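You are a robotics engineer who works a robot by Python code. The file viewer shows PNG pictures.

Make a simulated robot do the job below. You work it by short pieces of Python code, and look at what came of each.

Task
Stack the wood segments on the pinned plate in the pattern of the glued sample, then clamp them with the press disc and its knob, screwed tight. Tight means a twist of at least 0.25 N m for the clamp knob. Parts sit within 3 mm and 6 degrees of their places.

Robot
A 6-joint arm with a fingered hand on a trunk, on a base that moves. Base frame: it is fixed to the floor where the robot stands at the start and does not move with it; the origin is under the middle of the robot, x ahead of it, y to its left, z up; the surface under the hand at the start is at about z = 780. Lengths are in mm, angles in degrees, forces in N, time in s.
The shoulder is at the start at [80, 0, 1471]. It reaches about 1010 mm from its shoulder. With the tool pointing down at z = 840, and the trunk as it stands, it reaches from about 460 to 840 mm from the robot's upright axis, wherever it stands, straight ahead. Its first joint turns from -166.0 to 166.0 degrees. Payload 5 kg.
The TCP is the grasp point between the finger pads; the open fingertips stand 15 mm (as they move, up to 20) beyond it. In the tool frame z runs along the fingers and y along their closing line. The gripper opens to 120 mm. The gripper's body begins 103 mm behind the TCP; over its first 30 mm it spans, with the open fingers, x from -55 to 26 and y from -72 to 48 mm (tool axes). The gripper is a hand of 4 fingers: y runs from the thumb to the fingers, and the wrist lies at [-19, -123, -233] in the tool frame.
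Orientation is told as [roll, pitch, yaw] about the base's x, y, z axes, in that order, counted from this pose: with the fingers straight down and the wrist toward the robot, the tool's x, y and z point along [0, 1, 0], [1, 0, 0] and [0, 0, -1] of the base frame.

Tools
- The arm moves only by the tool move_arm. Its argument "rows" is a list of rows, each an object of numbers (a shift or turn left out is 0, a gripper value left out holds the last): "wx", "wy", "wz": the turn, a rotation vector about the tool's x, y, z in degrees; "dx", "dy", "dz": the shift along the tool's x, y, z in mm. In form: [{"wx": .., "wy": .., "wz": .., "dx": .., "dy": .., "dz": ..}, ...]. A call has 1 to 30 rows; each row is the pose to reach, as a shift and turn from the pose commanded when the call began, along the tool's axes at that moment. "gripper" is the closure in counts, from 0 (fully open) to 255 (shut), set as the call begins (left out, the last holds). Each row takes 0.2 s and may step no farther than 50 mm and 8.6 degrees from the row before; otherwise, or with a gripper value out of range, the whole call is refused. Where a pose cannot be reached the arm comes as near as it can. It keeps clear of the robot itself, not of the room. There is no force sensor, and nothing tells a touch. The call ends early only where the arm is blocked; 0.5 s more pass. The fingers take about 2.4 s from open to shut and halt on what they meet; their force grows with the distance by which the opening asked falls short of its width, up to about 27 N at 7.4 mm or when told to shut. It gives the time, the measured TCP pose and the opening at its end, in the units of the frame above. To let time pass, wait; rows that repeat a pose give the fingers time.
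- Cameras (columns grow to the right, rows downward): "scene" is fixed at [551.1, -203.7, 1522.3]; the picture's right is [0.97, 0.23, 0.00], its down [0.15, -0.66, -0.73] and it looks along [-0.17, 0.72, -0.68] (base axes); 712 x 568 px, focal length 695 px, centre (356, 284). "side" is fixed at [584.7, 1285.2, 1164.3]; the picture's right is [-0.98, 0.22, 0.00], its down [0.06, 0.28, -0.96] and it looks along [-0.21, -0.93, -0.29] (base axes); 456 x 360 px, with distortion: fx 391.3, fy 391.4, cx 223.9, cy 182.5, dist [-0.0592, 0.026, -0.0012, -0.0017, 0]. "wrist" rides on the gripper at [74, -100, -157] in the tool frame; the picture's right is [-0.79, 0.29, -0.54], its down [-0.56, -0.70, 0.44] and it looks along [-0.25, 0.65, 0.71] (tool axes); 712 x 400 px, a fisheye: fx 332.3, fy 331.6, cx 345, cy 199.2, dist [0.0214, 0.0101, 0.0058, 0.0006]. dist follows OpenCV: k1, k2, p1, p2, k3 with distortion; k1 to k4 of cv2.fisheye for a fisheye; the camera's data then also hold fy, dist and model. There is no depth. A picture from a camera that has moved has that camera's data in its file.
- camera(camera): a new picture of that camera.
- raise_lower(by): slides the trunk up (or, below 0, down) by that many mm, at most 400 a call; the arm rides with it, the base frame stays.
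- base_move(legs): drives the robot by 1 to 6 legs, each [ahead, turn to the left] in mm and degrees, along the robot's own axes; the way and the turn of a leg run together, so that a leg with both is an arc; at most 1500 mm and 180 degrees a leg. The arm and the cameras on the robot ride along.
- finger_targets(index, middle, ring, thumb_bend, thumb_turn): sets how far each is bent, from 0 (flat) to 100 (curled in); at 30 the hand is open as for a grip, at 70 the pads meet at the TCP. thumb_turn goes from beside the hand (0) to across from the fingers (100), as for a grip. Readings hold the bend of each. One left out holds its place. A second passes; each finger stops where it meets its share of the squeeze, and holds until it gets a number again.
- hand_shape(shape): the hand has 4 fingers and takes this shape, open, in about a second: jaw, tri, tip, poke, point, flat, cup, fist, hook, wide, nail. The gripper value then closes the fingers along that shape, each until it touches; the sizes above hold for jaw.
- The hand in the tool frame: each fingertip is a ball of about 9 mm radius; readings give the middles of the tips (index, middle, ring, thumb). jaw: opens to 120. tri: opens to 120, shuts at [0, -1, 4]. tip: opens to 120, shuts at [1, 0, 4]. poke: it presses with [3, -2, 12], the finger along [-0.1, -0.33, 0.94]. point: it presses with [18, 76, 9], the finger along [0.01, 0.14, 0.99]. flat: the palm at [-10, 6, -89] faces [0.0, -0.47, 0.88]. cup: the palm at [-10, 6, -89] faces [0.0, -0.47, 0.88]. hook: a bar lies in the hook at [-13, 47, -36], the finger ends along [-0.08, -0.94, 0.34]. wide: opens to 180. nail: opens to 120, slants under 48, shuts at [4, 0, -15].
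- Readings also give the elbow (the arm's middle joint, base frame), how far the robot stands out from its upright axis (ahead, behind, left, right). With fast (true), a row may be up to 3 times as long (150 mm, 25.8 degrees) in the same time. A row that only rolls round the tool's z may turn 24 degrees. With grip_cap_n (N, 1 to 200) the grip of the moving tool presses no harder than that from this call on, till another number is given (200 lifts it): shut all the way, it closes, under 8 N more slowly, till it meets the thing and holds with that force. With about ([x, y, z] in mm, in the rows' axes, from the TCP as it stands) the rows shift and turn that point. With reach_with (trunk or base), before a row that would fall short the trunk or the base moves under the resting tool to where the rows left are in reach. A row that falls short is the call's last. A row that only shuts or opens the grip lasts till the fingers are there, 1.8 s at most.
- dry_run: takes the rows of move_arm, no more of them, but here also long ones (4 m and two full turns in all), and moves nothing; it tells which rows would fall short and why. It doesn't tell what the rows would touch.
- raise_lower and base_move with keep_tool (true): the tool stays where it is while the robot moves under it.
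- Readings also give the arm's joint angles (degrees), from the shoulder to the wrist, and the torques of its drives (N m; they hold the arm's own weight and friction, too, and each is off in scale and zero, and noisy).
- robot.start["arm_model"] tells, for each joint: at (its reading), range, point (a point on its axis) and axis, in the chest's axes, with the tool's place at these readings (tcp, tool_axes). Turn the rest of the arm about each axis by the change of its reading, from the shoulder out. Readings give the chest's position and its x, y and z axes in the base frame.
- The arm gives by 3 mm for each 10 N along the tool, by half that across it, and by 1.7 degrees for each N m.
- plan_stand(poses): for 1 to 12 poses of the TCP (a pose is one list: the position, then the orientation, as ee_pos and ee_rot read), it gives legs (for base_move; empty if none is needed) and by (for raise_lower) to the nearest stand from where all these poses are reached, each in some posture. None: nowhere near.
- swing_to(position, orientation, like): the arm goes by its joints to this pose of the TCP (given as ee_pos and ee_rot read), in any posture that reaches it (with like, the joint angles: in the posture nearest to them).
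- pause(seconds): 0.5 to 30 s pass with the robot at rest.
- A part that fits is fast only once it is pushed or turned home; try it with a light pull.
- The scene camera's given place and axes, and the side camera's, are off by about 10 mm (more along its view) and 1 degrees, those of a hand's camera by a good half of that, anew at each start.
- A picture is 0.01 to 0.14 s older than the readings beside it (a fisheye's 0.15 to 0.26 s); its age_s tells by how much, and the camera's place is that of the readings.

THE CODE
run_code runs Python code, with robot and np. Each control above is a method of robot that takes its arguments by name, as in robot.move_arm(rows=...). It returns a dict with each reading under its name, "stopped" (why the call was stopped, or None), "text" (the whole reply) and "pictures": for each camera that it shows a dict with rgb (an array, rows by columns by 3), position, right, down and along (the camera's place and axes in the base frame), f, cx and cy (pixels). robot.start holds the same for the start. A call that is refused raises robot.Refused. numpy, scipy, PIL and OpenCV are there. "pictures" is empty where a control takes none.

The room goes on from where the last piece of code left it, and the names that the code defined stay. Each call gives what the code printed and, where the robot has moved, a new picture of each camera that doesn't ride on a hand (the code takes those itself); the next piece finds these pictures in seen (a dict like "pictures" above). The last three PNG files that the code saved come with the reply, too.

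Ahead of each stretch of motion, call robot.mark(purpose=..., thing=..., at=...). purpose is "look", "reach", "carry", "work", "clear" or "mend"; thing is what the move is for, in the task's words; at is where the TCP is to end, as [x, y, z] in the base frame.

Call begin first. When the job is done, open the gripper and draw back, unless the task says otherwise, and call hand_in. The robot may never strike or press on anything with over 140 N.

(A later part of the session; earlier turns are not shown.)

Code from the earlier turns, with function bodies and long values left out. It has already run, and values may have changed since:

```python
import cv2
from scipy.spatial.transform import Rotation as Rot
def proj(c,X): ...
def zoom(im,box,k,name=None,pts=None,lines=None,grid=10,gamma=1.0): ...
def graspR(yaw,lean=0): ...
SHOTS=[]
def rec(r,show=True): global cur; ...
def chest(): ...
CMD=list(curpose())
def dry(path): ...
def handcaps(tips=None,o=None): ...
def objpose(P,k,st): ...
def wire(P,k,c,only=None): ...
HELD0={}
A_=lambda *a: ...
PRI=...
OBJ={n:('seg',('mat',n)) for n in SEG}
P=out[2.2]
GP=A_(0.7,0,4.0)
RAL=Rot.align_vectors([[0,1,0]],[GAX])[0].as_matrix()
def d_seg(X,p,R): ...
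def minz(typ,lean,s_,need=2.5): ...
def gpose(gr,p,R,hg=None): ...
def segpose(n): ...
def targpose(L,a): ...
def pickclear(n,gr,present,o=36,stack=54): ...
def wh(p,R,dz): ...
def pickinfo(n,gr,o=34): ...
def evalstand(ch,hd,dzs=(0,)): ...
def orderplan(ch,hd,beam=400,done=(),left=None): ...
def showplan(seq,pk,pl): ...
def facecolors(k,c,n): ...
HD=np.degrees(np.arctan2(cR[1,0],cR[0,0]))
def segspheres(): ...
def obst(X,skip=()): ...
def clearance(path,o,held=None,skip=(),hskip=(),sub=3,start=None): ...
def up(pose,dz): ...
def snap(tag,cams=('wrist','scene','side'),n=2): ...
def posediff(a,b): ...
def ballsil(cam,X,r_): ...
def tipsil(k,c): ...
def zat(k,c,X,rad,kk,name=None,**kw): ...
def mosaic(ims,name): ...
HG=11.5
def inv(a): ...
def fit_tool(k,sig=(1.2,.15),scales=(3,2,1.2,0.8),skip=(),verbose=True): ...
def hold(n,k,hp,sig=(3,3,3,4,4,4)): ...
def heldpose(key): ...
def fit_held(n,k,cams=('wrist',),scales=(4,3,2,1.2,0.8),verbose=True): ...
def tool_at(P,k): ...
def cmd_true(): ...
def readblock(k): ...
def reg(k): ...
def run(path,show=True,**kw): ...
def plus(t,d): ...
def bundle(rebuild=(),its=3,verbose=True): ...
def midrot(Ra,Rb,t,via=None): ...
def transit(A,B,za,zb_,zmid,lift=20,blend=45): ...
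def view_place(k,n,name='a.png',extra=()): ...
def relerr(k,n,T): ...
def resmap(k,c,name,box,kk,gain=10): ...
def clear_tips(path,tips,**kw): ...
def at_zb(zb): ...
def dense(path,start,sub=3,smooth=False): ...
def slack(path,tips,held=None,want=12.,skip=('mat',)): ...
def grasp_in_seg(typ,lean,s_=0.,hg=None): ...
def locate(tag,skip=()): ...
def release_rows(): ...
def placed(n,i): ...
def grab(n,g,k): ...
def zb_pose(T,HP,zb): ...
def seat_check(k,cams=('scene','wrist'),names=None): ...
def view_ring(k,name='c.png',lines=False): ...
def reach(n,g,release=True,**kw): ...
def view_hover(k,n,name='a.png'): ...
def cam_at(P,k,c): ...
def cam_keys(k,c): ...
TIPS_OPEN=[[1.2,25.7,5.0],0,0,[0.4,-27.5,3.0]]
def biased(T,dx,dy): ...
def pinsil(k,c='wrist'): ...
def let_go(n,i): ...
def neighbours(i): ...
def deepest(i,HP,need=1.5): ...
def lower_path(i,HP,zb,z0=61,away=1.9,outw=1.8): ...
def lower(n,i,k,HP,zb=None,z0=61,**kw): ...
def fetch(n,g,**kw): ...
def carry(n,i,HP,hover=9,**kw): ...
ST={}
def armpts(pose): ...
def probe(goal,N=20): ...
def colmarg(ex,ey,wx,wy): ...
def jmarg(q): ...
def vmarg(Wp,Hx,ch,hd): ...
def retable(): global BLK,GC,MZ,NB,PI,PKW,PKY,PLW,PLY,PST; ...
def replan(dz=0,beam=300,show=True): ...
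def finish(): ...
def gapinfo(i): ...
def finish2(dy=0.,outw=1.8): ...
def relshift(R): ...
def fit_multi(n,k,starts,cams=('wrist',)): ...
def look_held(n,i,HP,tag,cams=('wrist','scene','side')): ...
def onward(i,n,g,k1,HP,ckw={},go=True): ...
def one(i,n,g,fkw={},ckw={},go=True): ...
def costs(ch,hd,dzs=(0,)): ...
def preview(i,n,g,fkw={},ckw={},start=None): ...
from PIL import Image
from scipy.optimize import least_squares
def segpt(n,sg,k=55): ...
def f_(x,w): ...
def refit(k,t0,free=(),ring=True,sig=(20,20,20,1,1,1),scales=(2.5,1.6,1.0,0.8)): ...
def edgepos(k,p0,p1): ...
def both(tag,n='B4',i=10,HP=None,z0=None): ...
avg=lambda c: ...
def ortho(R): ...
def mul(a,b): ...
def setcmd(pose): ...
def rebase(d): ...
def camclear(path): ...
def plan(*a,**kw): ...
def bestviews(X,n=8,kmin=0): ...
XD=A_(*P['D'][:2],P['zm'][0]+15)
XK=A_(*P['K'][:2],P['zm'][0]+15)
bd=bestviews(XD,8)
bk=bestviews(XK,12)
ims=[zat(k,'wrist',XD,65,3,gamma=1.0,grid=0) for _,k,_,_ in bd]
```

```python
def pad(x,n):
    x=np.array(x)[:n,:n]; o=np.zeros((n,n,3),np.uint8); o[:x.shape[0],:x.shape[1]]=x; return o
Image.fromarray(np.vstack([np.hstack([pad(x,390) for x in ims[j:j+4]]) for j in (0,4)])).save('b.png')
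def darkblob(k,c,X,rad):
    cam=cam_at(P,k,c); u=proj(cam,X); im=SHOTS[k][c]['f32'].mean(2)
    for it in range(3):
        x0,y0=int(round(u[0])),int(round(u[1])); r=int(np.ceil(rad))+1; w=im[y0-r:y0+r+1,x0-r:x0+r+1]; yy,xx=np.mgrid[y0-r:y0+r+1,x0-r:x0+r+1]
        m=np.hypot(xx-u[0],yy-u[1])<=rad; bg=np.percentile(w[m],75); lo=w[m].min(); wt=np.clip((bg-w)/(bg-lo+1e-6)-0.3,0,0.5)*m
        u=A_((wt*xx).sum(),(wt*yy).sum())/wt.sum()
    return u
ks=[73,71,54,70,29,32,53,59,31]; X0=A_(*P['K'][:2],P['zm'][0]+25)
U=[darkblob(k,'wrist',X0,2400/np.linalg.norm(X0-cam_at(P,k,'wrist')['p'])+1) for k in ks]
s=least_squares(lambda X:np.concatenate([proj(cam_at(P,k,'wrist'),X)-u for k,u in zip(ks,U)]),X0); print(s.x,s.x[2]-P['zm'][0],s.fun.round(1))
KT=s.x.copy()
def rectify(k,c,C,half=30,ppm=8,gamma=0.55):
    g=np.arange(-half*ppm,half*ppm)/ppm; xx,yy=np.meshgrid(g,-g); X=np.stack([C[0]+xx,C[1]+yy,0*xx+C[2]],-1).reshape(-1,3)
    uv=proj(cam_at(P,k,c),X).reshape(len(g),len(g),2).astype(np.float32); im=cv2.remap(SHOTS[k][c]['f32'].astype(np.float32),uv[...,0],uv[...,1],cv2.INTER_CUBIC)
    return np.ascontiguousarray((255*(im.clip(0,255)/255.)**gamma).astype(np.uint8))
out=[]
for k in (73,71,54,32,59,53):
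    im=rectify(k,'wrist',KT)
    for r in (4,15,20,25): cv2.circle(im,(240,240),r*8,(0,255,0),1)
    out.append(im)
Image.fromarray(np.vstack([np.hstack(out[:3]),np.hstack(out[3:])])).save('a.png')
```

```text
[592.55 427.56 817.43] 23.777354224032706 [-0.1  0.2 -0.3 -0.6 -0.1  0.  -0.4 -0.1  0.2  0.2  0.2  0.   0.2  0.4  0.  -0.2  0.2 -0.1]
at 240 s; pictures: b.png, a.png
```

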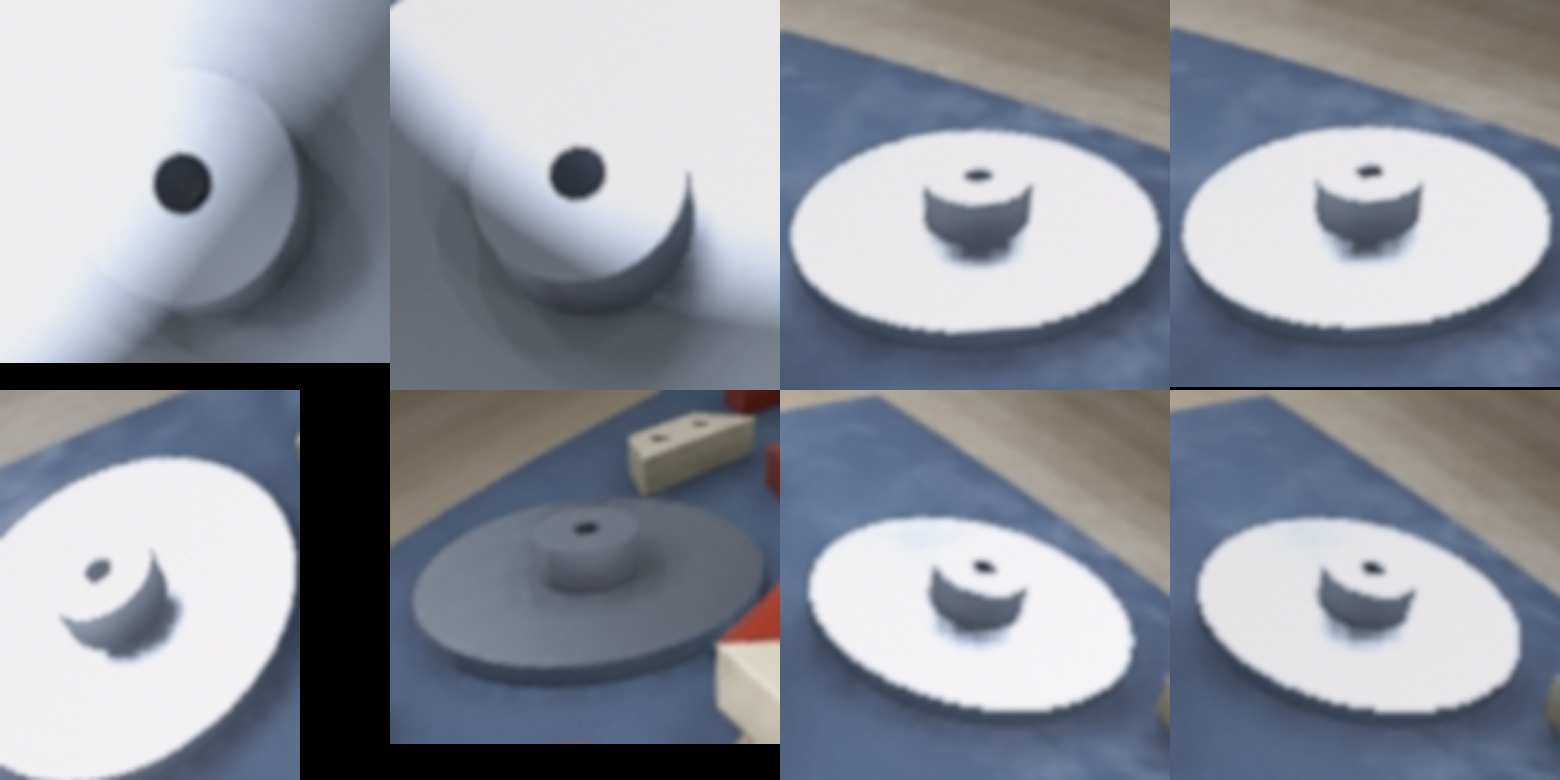

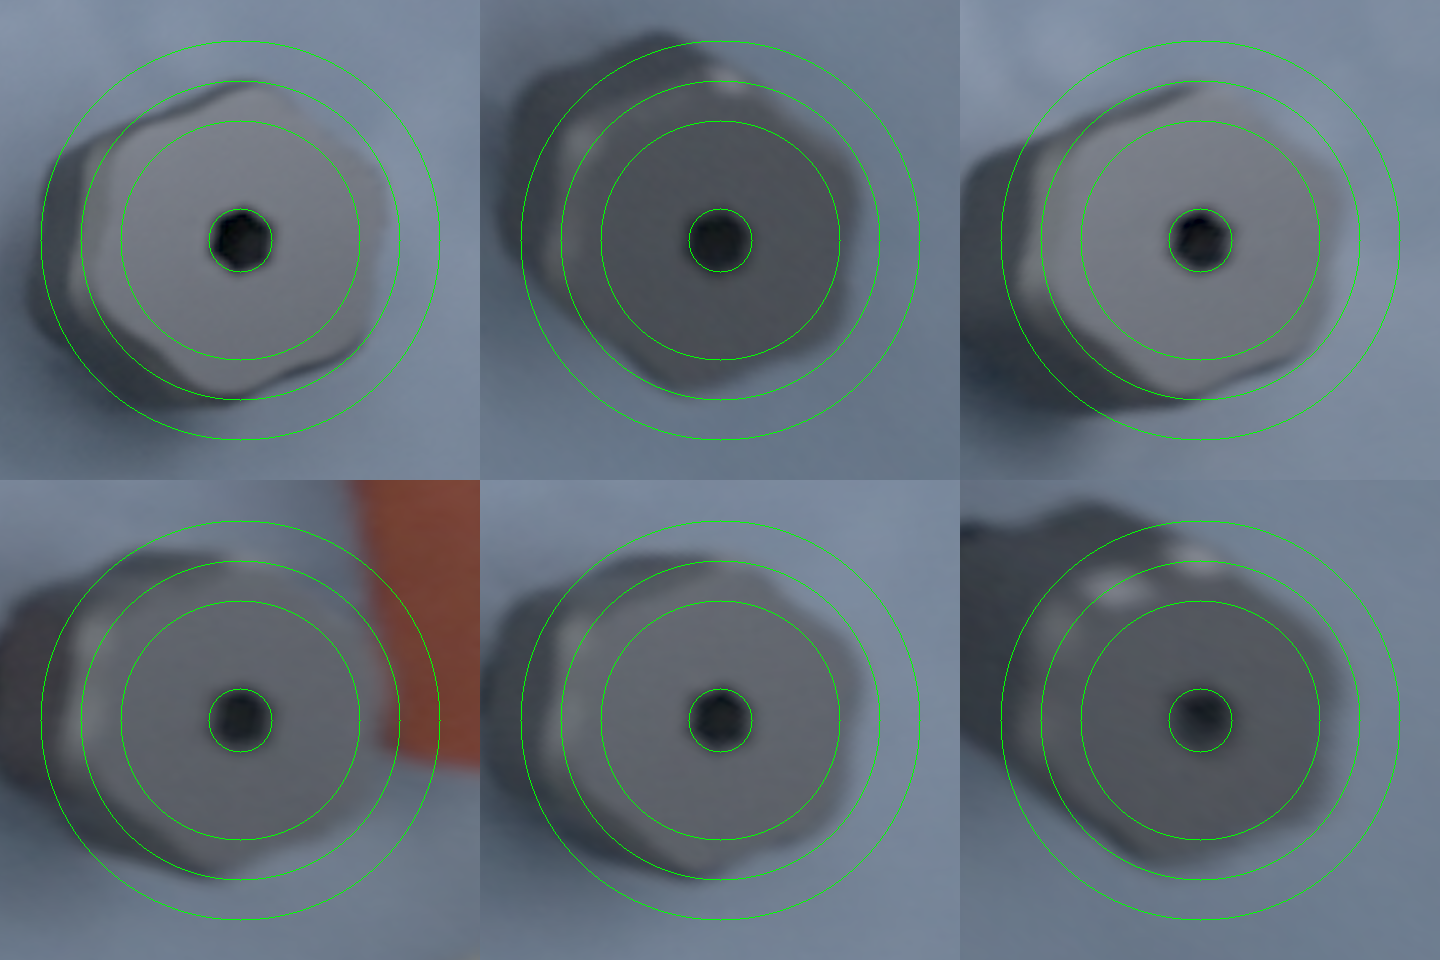

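```python
XR=A_(*P['pl'][:2],P['zm'][0]+P['plg'][1]+85)
o=[]
for k,S in enumerate(SHOTS):
    if 'wrist' not in S: continue
    cam=cam_at(P,k,'wrist'); u=proj(cam,XR); d=np.linalg.norm(XR-cam['p']); e=np.degrees(np.arcsin((cam['p'][2]-XR[2])/d))
    if 20<u[0]<690 and 15<u[1]<385: o.append((round(d/np.cos(np.radians(e))),k,u.round(0),round(e)))
o.sort(key=lambda x:x[0]); print(o[:16])
def rectv(k,c,C,hw=12,hh=20,ppm=10,gamma=0.8):
    cam=cam_at(P,k,c); v=C-cam['p']; e=A_(v[1],-v[0],0); e/=np.linalg.norm(e)
    xx,zz=np.meshgrid(np.arange(-hw*ppm,hw*ppm)/ppm,-np.arange(-hh*ppm,hh*ppm)/ppm); X=C+xx[...,None]*e+zz[...,None]*A_(0,0,1)
    uv=proj(cam,X.reshape(-1,3)).reshape(*xx.shape,2).astype(np.float32); im=cv2.remap(SHOTS[k][c]['f32'].astype(np.float32),uv[...,0],uv[...,1],cv2.INTER_CUBIC)
    return np.ascontiguousarray((255*(im.clip(0,255)/255.)**gamma).astype(np.uint8))
ims=[rectv(k,'wrist',XR) for _,k,_,_ in o[:14]]
Image.fromarray(np.vstack([np.hstack(ims[:7]),np.hstack(ims[7:14])])).save('a.png')
ims=[rectv(k,'wrist',A_(*KT[:2],P['zm'][0]+12),28,20,8,0.55) for k in (53,52,29,32)]+[rectv(k,'side',A_(*KT[:2],P['zm'][0]+12),28,20,8,0.55) for k in (84,85)]
for im in ims:
    for z in (-12,0,12): im[160-z*8,:30]=(0,255,0)
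    for x in (-20,-10,0,10,20): im[-20:,224+x*8]=(0,255,0)
Image.fromarray(np.vstack([np.hstack(ims[:3]),np.hstack(ims[3:])])).save('b.png')
```

```text
[(170, 53, array([427., 350.]), 27), (171, 52, array([423., 350.]), 28), (196, 71, array([388., 350.]), 34), (197, 72, array([389., 352.]), 34), (201, 19, array([358., 288.]), 57), (202, 20, array([358., 287.]), 57), (211, 28, array([348., 283.]), 59), (215, 27, array([346., 286.]), 60), (220, 12, array([378., 131.]), 34), (222, 23, array([384., 137.]), 33), (223, 24, array([384., 136.]), 33), (224, 32, array([348., 289.]), 60), (225, 67, array([410., 215.]), 13), (227, 36, array([416., 210.]), 15), (227, 68, array([408., 213.]), 13), (229, 33, array([346., 290.]), 61)]
at 240 s; pictures: a.png, b.png
```

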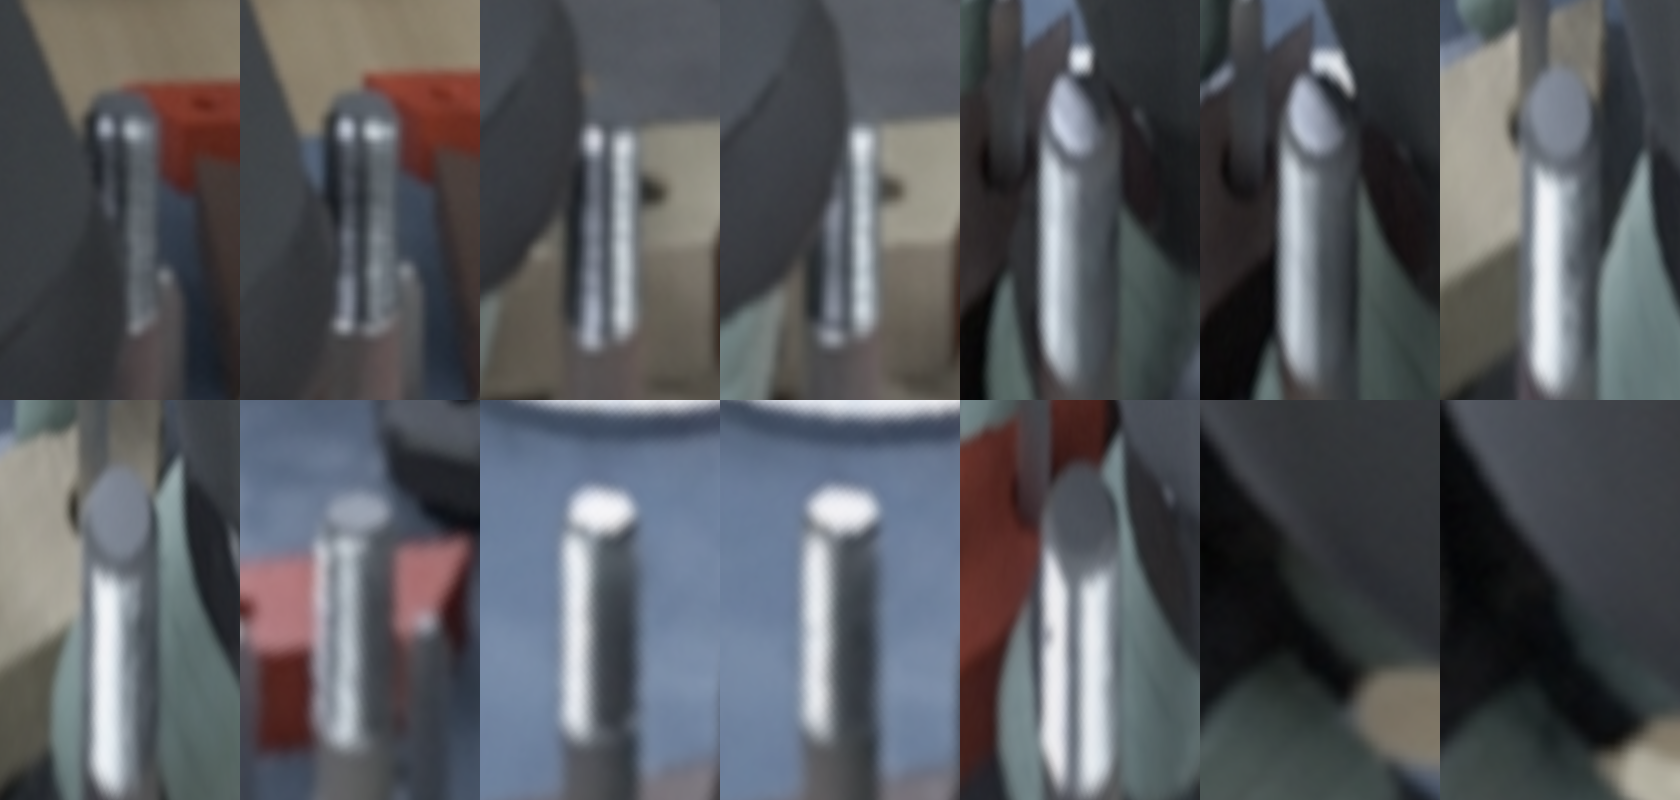

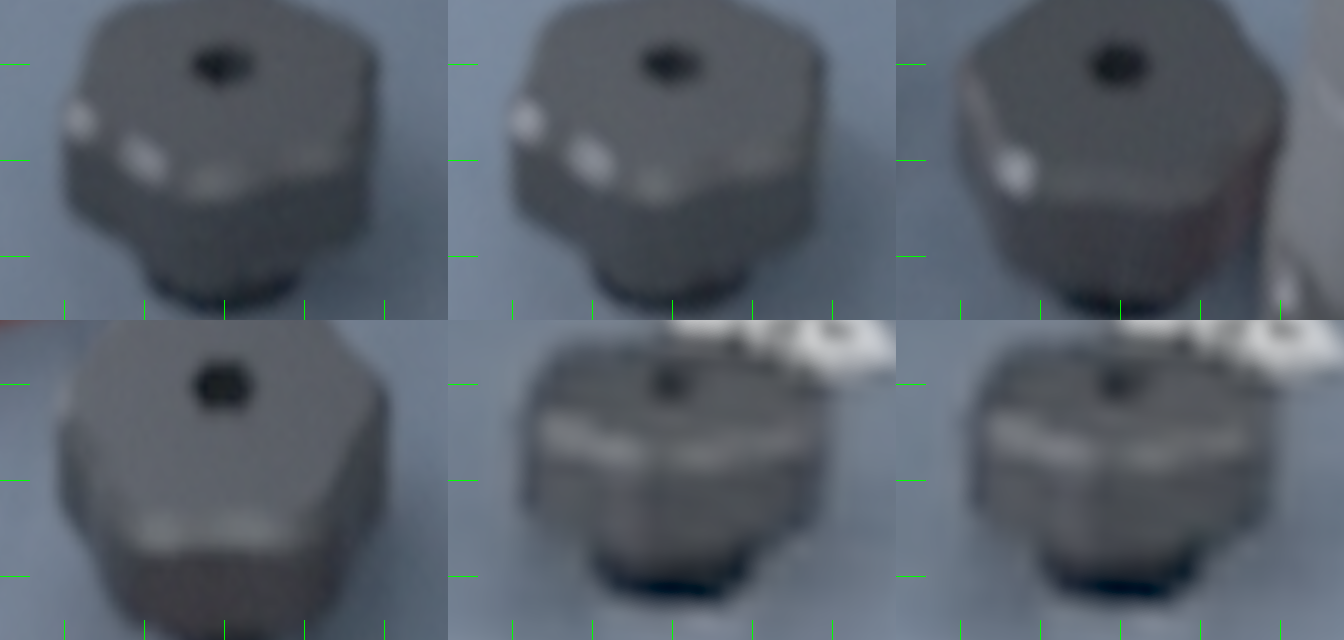

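```python
print(HG,GP,Rot.from_matrix(RAL).as_rotvec(degrees=True))
ZP=P['zm'][0]+P['plg'][1]; C=A_(*P['pl'][:2],0); cp,cR=chest()
def vm(p,R,dz=0,ch=None,hd=None):
    w=wh(p,R,0); return float(vmarg(w[0],w[1],(cp if ch is None else ch)+[0,0,dz],HD if hd is None else hd))
ys=np.arange(-180,181,15)
print('yaw      ',ys)
for nm,p in (('disc pick',A_(540.7,647.3,817)),('disc high',C+[0,0,940]),('disc down',C+[0,0,ZP+78]),('knob pick',A_(592.5,427.5,815)),('knob high',C+[0,0,ZP+94+30]),('knob low ',C+[0,0,ZP+78+21])):
    print(nm,np.array([round(vm(p,graspR(y,0))) for y in ys]))
for dz in (-100,60,110):
    print('trunk',dz,np.array([round(vm(C+[0,0,ZP+107],graspR(y,0),dz)) for y in ys]))
t=[robot.camera(camera='wrist') for _ in range(4)]
print([list(x.keys()) for x in t][0]); print([x.get('joint torques') for x in t],[x.get('time_s') for x in t])
```

```text
11.5 [0.7 0.  4. ] [-2.12  0.    1.32]
yaw       [-180 -165 -150 -135 -120 -105  -90  -75  -60  -45  -30  -15    0   15   30   45   60   75   90  105  120  135  150  165  180]
disc pick [-56 -60 -61 -58 -53 -45 -34 -21  -8   6  19  30  39  36  33  34  34  24  12  -2 -16 -29 -40 -50 -56]
disc high [-23 -25 -25 -24 -21 -16 -10  -3   5  13  22  21  19  19  21  24  24  16   9   2  -5 -11 -16 -20 -23]
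disc down [-15 -17 -17 -16 -13  -9  -3   3  12  21  26  23  23  24  26  26  25  23  15   8   2  -4  -9 -13 -15]
knob pick [-42 -41 -38 -31 -22 -11   2  15  28  40  41  36  32  28  25  21  18  15  11  -2 -15 -25 -33 -39 -42]
knob high [-22 -24 -24 -23 -20 -15  -9  -2   6  14  23  22  20  20  22  24  24  17  10   2  -4 -10 -15 -19 -22]
knob low  [-18 -20 -20 -19 -16 -12  -6   1   9  18  27  24  23  23  25  26  25  21  13   6  -1  -7 -12 -16 -18]
trunk -100 [-34 -36 -36 -34 -31 -25 -19 -12  -5   3  10  13  11  11  12  15  12   6  -1  -7 -14 -20 -25 -30 -34]
trunk 60 [-10 -12 -12 -11  -9  -5   1   7  16  25  25  22  22  24  26  26  25  23  20  12   6   0  -4  -8 -10]
trunk 110 [-2 -3 -3 -3 -1  3  8 14 22 29 24 22 22 24 26 26 25 23 22 19 13  8  4  1 -2]
['stopped', 'text', 'taken', 'pictures']
[None, None, None, None] [None, None, None, None]
at 240 s; pictures: none, as the robot has not moved
```

```python
for n in ('R6','B5','C2'): P['p'+n][2:5]=0
setcmd(cmd_true())
RD=graspR(45,0)@RAL; XDg=A_(*P['D'][:2],P['zm'][0]+8.05+11.0); GD=(XDg-RD@A_(0,-0.5,4),RD); print(GD[0])
path=plan(up(GD,45),TIPS_OPEN,zas=(35,50,65,80),zbs=(0.1,15,30,45),rbs=(1,),ras=(0,),bows=(0,))
print(dry(path)[:40])
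robot.mark(purpose='reach',thing='press disc',at=GD[0].round(0).tolist())
run(path)
r=rec(robot.hand_shape(shape='tri'),False); print(r['text'])
k,st,d=locate('over disc')
zoom(SHOTS[k]['wrist']['rgb'],(0,0,712,400),2,'a.png',gamma=0.8,grid=0,lines=wire(P,k,'wrist',['disc'])); view_ring(k)
```

```text
[540.98 647.55 816.72]
  plan (35, 0.1, (0, 1), 0) slack (0.8, 'rod', 0, 3.1) joint margin 15 rows 9
  wrist/camera clearance (90, 'rod')
every row is in reach
fingertips at the 
t 242.7 at [541.  647.5 861.7] read err [ 1.72  1.25 -0.22] [ 0.12  0.13 -0.07] open 34.4 tips [0.1, 26.1, 5.0] [-0.3, -25.8, 2.9] rows 9
time_s: 243.6
ee_pos: [543.0, 649.1, 861.5]
ee_rot: [0.0, -2.2, 43.6]
opening: 117.5
shape: tri
bend: [30.0, 33.0, 95.0, 30.0, 97.0]
fingertips: [[11.3, 67.6, 4.0], [-12.0, 63.6, 5.5], [-33.1, -7.6, -66.3], [0.4, -68.5, 3.6]]
joint angles: [68.8, 20.6, 0.0, 77.5, 9.8, -60.1, -15.4]
joint torques: [-1.2, 12.58, 1.45, 9.56, 0.53, 1.3, 0.32]
elbow: [166.1, 369.4, 1080.4]
trunk travel left (down, up): [-725.0, 115.0]
robot x, y, heading: [21.2, 204.0, 99.1]
stands out: [421.0, 296.0, 338.0, 670.0]
chest position: [23.7, 201.7, 1447.1]
chest axes: [[-0.1574, 0.9875, -0.0001], [-0.9875, -0.1574, 0.0002], [0.0002, 0.0001, 1.0]]
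  over disc k 86 tool-cmd [1.06 0.48 0.11] [ 0.05 -0.02 -0.  ] sd [0.73 0.73 0.78] fit (0, 9)
at 244 s; pictures: scene, side, a.png, c.png
```

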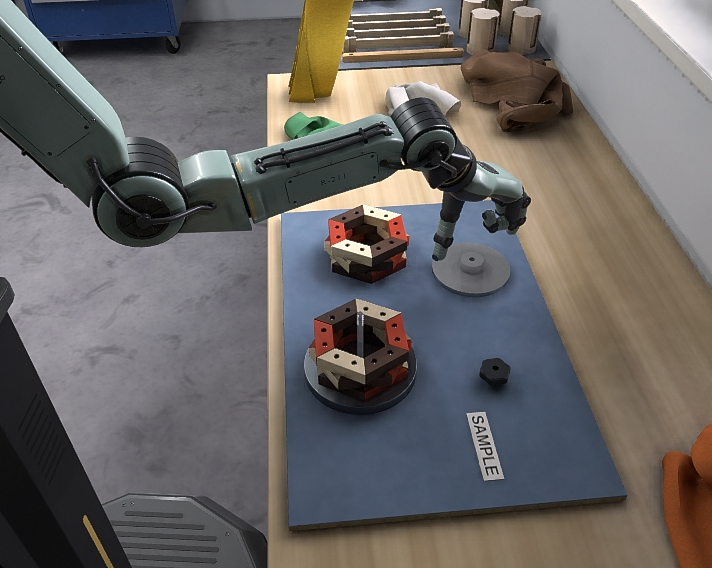

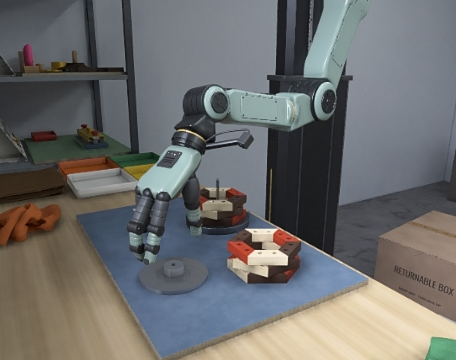

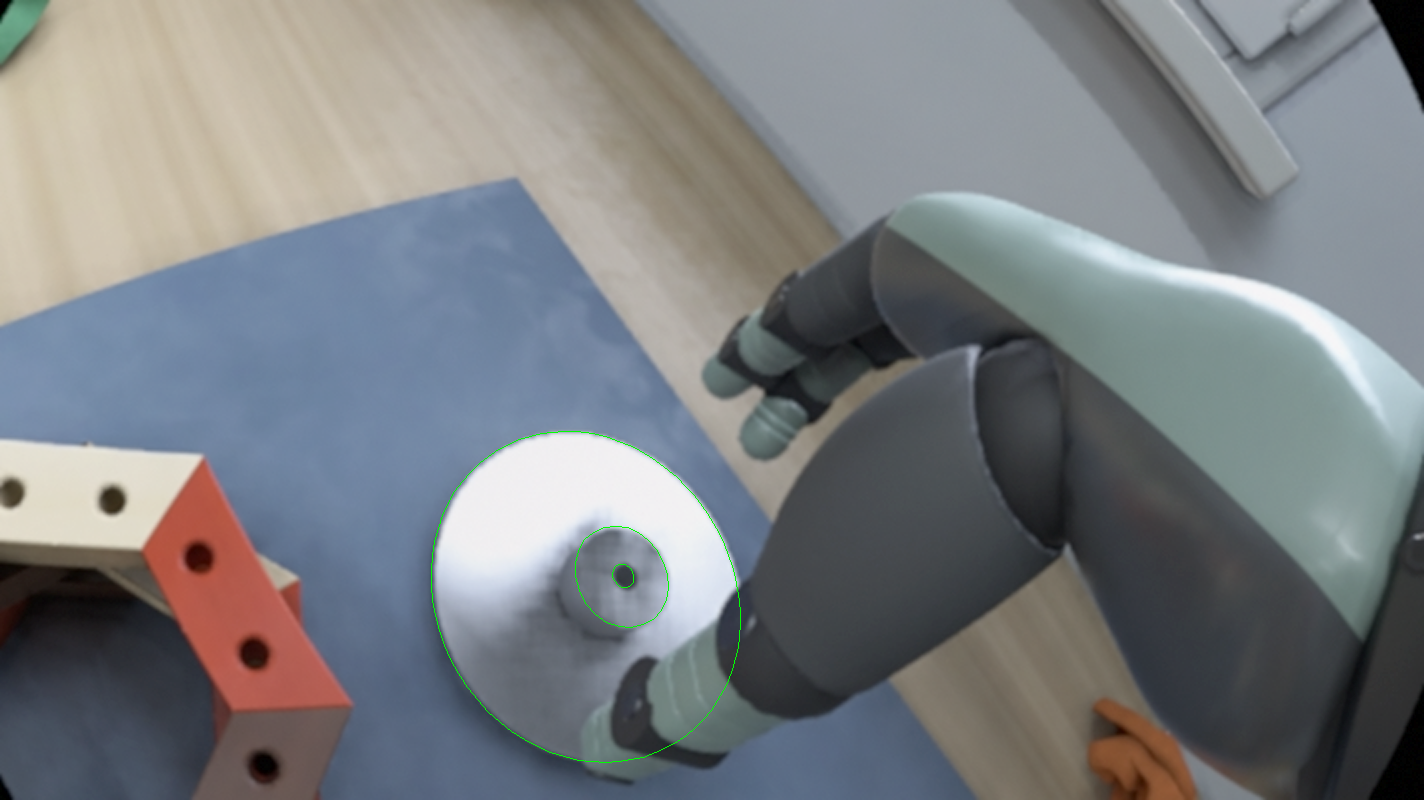

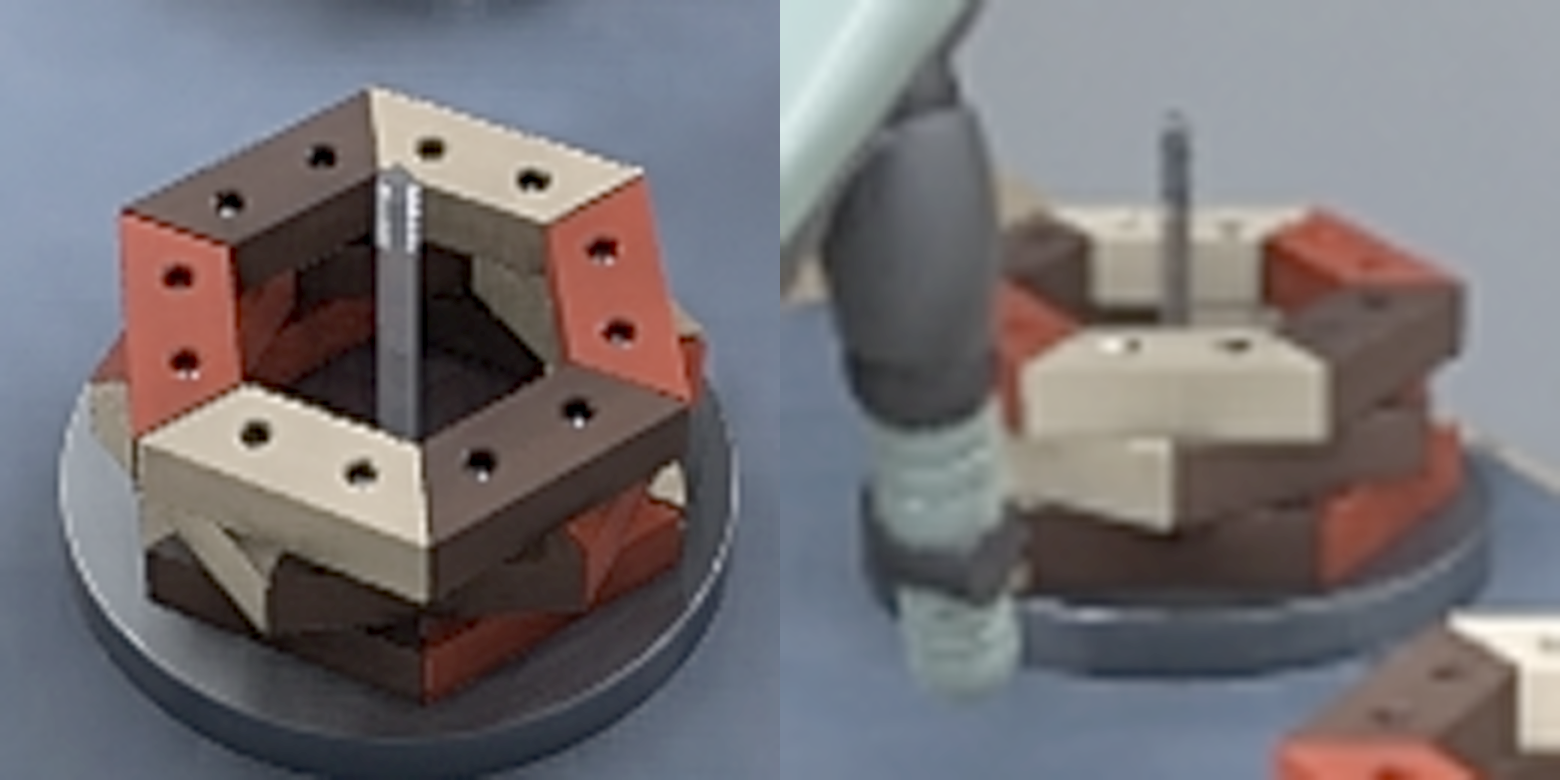

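```python
_handcaps0=handcaps
def handcaps(tips=None,o=None):
    C=_handcaps0(tips,o)
    if tips is not None and not np.isscalar(tips[1]) and tips[1][2]>-20:
        A=np.array; out=C[:3]
        for t,xk in ((A(tips[0],float),12.),(A(tips[1],float),-11.)):
            ui=(t[1]-26)/37.; dip=t+A([0,8-15*ui,-16]); pip=A([(xk+t[0])/2,41+11*ui,-40]); out+=[(t,dip,9,9.7),(dip,pip,9.7,10.5),(pip,A([xk,31,-90.]),10.5,10.5)]
        return out+C[9:]
    return C
_snap0=snap
def snap(tag,cams=('wrist','scene','side'),n=2):
    k=_snap0(tag,cams,n); SHOTS[k]['r']=dict(SHOTS[k]['r'],shape='tip'); return k
k,st,d=locate('over disc')
setcmd(tool_at(P,k))
GD=(XDg-RD@A_(0,0.3,4.3),RD); path=[(GD[0]+[0,0,z],RD) for z in (42,36,28,20,13,7,3,0.8,0)]
robot.mark(purpose='reach',thing='press disc',at=GD[0].round(0).tolist())
r=run(path,gripper=152); print(r['fingertips'])
k,st,d=locate('around boss')
tp,tR=tool_at(P,k); print([ (tp+tR@np.array(t)-A_(*P['D'][:2],P['zm'][0]+8.05)).round(1) for t in r['fingertips']], tR.T@(A_(*P['D'][:2],P['zm'][0]+19)-tp))
mosaic([zat(k,'wrist',tp,100,4,gamma=0.8,grid=0,lines=wire(P,k,'wrist',['disc'])),zat(k,'side',tp,40,10,gamma=0.8,grid=0)],'a.png')
```

```text
over disc k 87 tool-cmd [0.29 0.63 0.34] [ 0.18 -0.05 -0.04] sd [0.03 0.08 0.12] fit (638, 0.26)
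t 245.9 at [540.4 647.  817. ] read err [ 0.81 -0.59 -1.29] [-0.31  0.    0.02] open 47.8 tips [10.2, 33.0, 5.0] [-0.4, -34.4, 3.6] rows 9
[[10.2, 33.0, 5.0], [-11.7, 33.7, 4.7], [-33.1, -7.6, -66.3], [-0.4, -34.4, 3.6]]
  around boss k 88 tool-cmd [ 0.11 -1.25  0.28] [-0.12 -0.01 -0.08] sd [0.02 0.06 0.09] fit (695, 0.29)
[array([16.8, 28.7, 11.7]), array([32.4, 13.3, 12.1]), array([ 15.3, -32.3,  81.6]), array([-24.7, -25.5,  10.7])] [0.99 1.08 4.66]
at 246 s; pictures: scene, side, a.png
```

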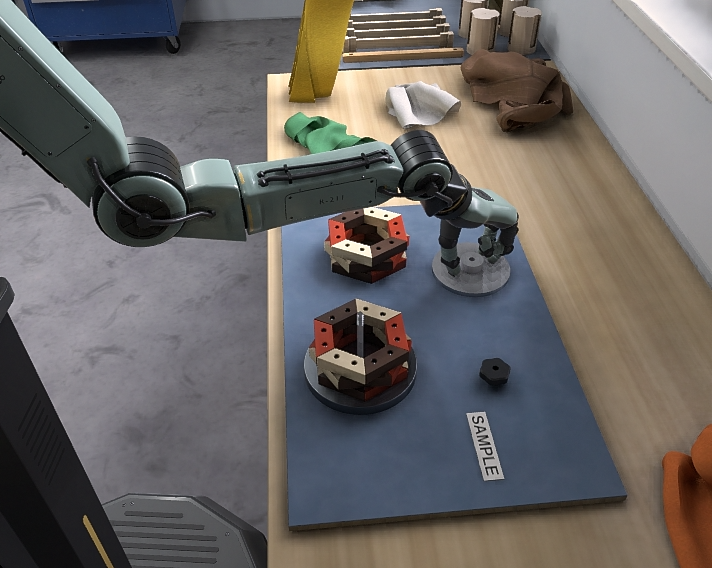

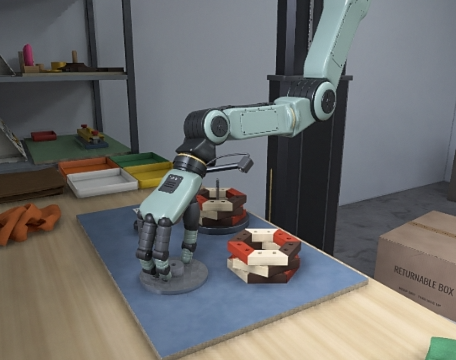

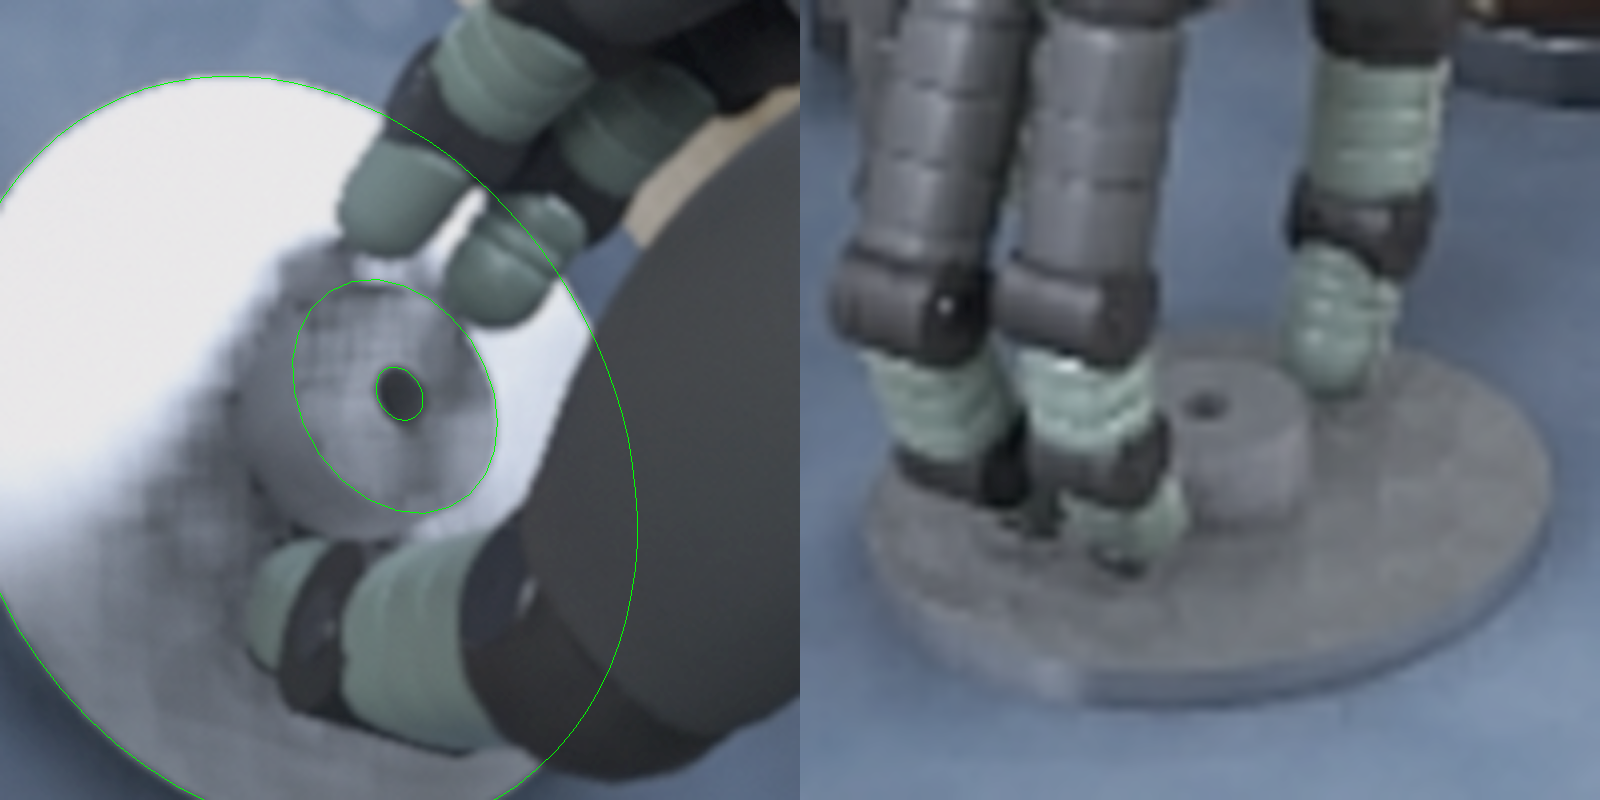

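```python
setcmd(tool_at(P,k)); G=(CMD[0]+1.3*CMD[1][:,0]+[0,0,-0.6],CMD[1])
robot.mark(purpose='reach',thing='press disc',at=G[0].round(0).tolist())
r=run([G],gripper=255,grip_cap_n=200); print(r['fingertips'],r['joint torques'],r['bend'])
k,st,d=locate('grip disc',skip=['disc'])
def holdk(n,kind,k,hp,sig):
    key='h%d'%k; HELD0[key]=hp; P[key]=np.zeros(6); PRI[key]=(0,A_(*sig)); SHOTS[k]['objs'][n]=(kind,('held',key)); return key
hp=mul(inv(tool_at(P,k)),objpose(P,0,('mat','D'))); key=holdk('disc','disc',k,hp,(2,2,0.5,0.5,0.5,0.01))
B=fit_held('disc',k,cams=('wrist',),scales=(3,2,1.2,.8)); HPD=heldpose(key); print(HPD[0])
tp=tool_at(P,k)[0]; mosaic([zat(k,'wrist',tp,100,4,gamma=0.8,grid=0,lines=wire(P,k,'wrist',['disc'])),zat(k,'side',tp,40,10,gamma=0.8,grid=0,lines=wire(P,k,'side',['disc']))],'a.png')
```

```text
t 246.6 at [539.6 646.7 816.7] read err [-0.1   0.92  0.53] [-0.19  0.01  0.1 ] open 33.7 tips [11.2, 23.1, 4.5] [0.0, -28.0, 3.3] rows 1
[[11.2, 23.1, 4.5], [-11.0, 24.9, 4.8], [-33.1, -7.6, -66.3], [0.0, -28.0, 3.3]] [-0.76, 12.46, 0.87, 8.8, 0.4, 1.14, 0.34] [60.0, 59.0, 95.0, 57.0, 100.0]
  grip disc k 89 tool-cmd [ 0.5  -0.16  0.7 ] [-0.06 -0.01 -0.04] sd [0.03 0.09 0.13] fit (547, 0.3)
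held [ 0.31 -0.32 -0.14  0.2   0.13  0.  ] sd [0.18 0.09 0.21 0.23 0.26 0.01] {(89, 'wrist'): (178, 0.18)}
[-0.25  0.17 23.88]
at 247 s; pictures: scene, side, a.png
```

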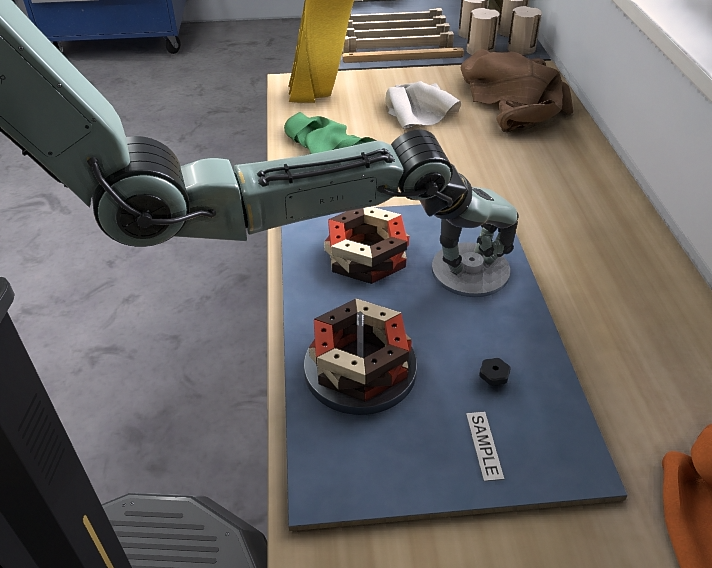

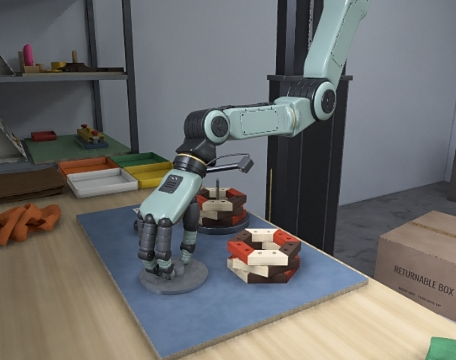

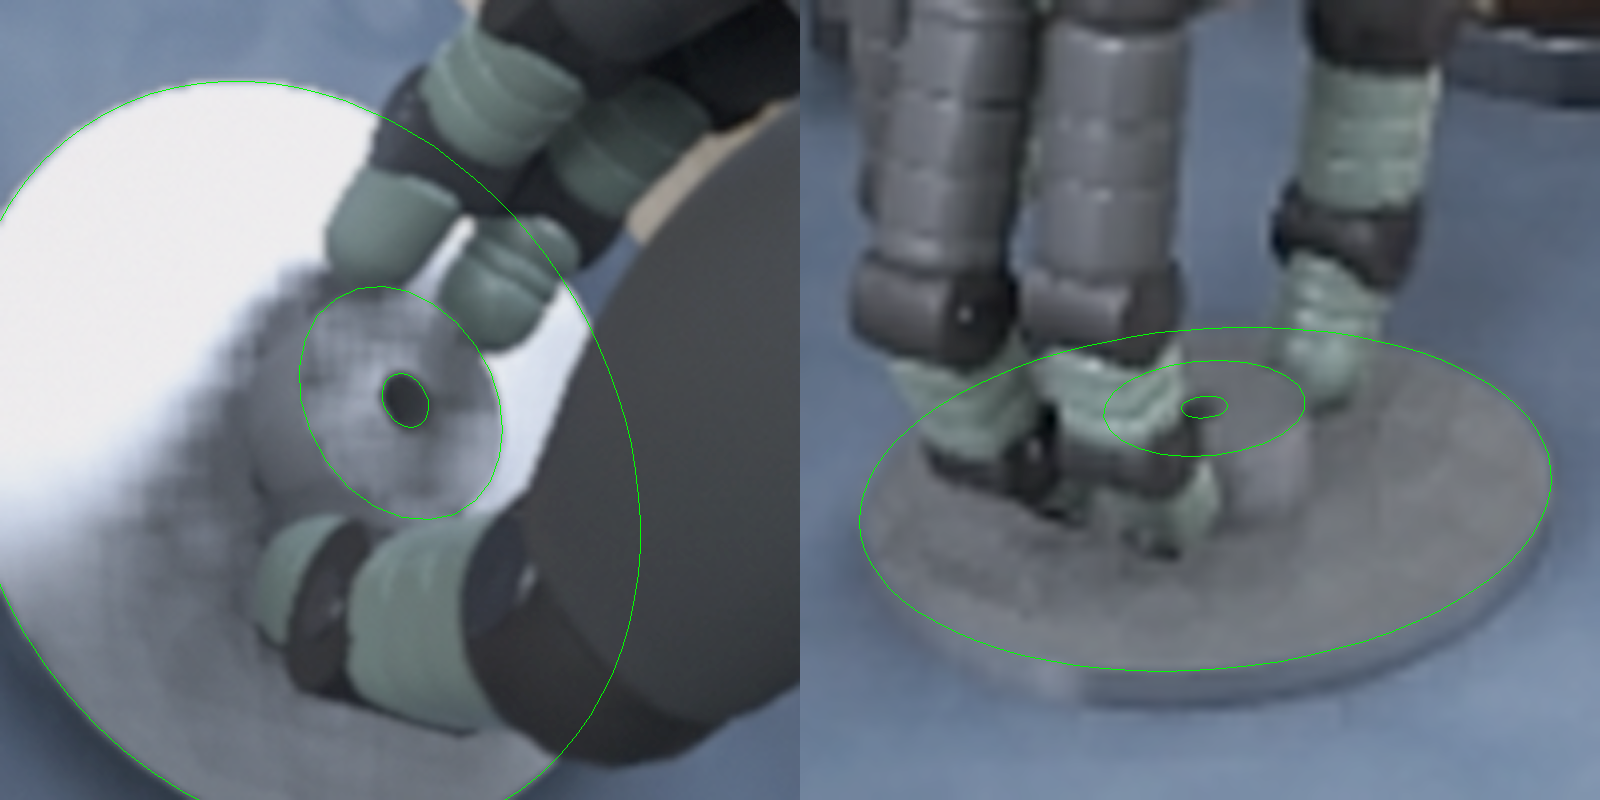

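```python
OBJ.pop('disc'); setcmd(cmd_true())
TD=lambda zb,R=None:(A_(*P['pl'][:2],ZP+zb),mul(tool_at(P,89),HELD0['h89'])[1] if R is None else R)
robot.mark(purpose='carry',thing='press disc',at=mul(TD(54),inv(HPD))[0].round(0).tolist())
r=run([up(CMD,z) for z in (3,9,16)]); print(r['joint torques'])
def look_disc(tag,HP,cams=('wrist','scene','side'),sig=(1.2,1.2,1.0,3,3,0.01)):
    k=len(SHOTS); key='h%d'%k; HELD0[key]=HP; P[key]=np.zeros(6); OBJ['disc']=('disc',('held',key))
    try: k,st,d=locate(tag)
    finally: OBJ.pop('disc')
    PRI[key]=(0,A_(*sig)); B=fit_held('disc',k,cams=cams,scales=(3,2,1.2,.8)); p,R=objpose(P,k,('held',key))
    print('  disc bottom centre vs rod',(p-A_(*P['pl'][:2],ZP)).round(2),'axis tilt (deg x,y)',np.degrees(R[:2,2]).round(2)); return k,heldpose(key)
k,HP1=look_disc('lifted disc',HPD)
tp=tool_at(P,k)[0]; mosaic([zat(k,'wrist',tp,100,4,gamma=0.8,grid=0,lines=wire(P,k,'wrist',['disc'])),zat(k,'side',tp,40,10,gamma=0.8,grid=0,lines=wire(P,k,'side',['disc']))],'a.png')
```

```text
t 247.7 at [539.2 647.1 832. ] read err [ 1.63 -0.45 -0.05] [-0.2  -0.12 -0.22] open 23.1 tips [11.8, 18.1, 4.4] [-0.1, -23.8, 2.5] rows 3
[-1.05, 14.06, 1.5, 10.34, 0.61, 1.54, 0.34]
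  lifted disc k 90 tool-cmd [ 0.29 -0.29 -0.37] [ 0.04 -0.09 -0.16] sd [0.02 0.09 0.15] fit (481, 0.23)
held [-0.17 -1.75  0.16 -2.16 -1.4  -0.  ] sd [0.16 0.09 0.16 0.19 0.3  0.01] {(90, 'wrist'): (184, 0.22), (90, 'scene'): (97, 0.23), (90, 'side'): (67, 0.27)}
  disc bottom centre vs rod [129.74 237.36  -1.73] axis tilt (deg x,y) [-1.29  1.92]
at 248 s; pictures: scene, side, a.png
```

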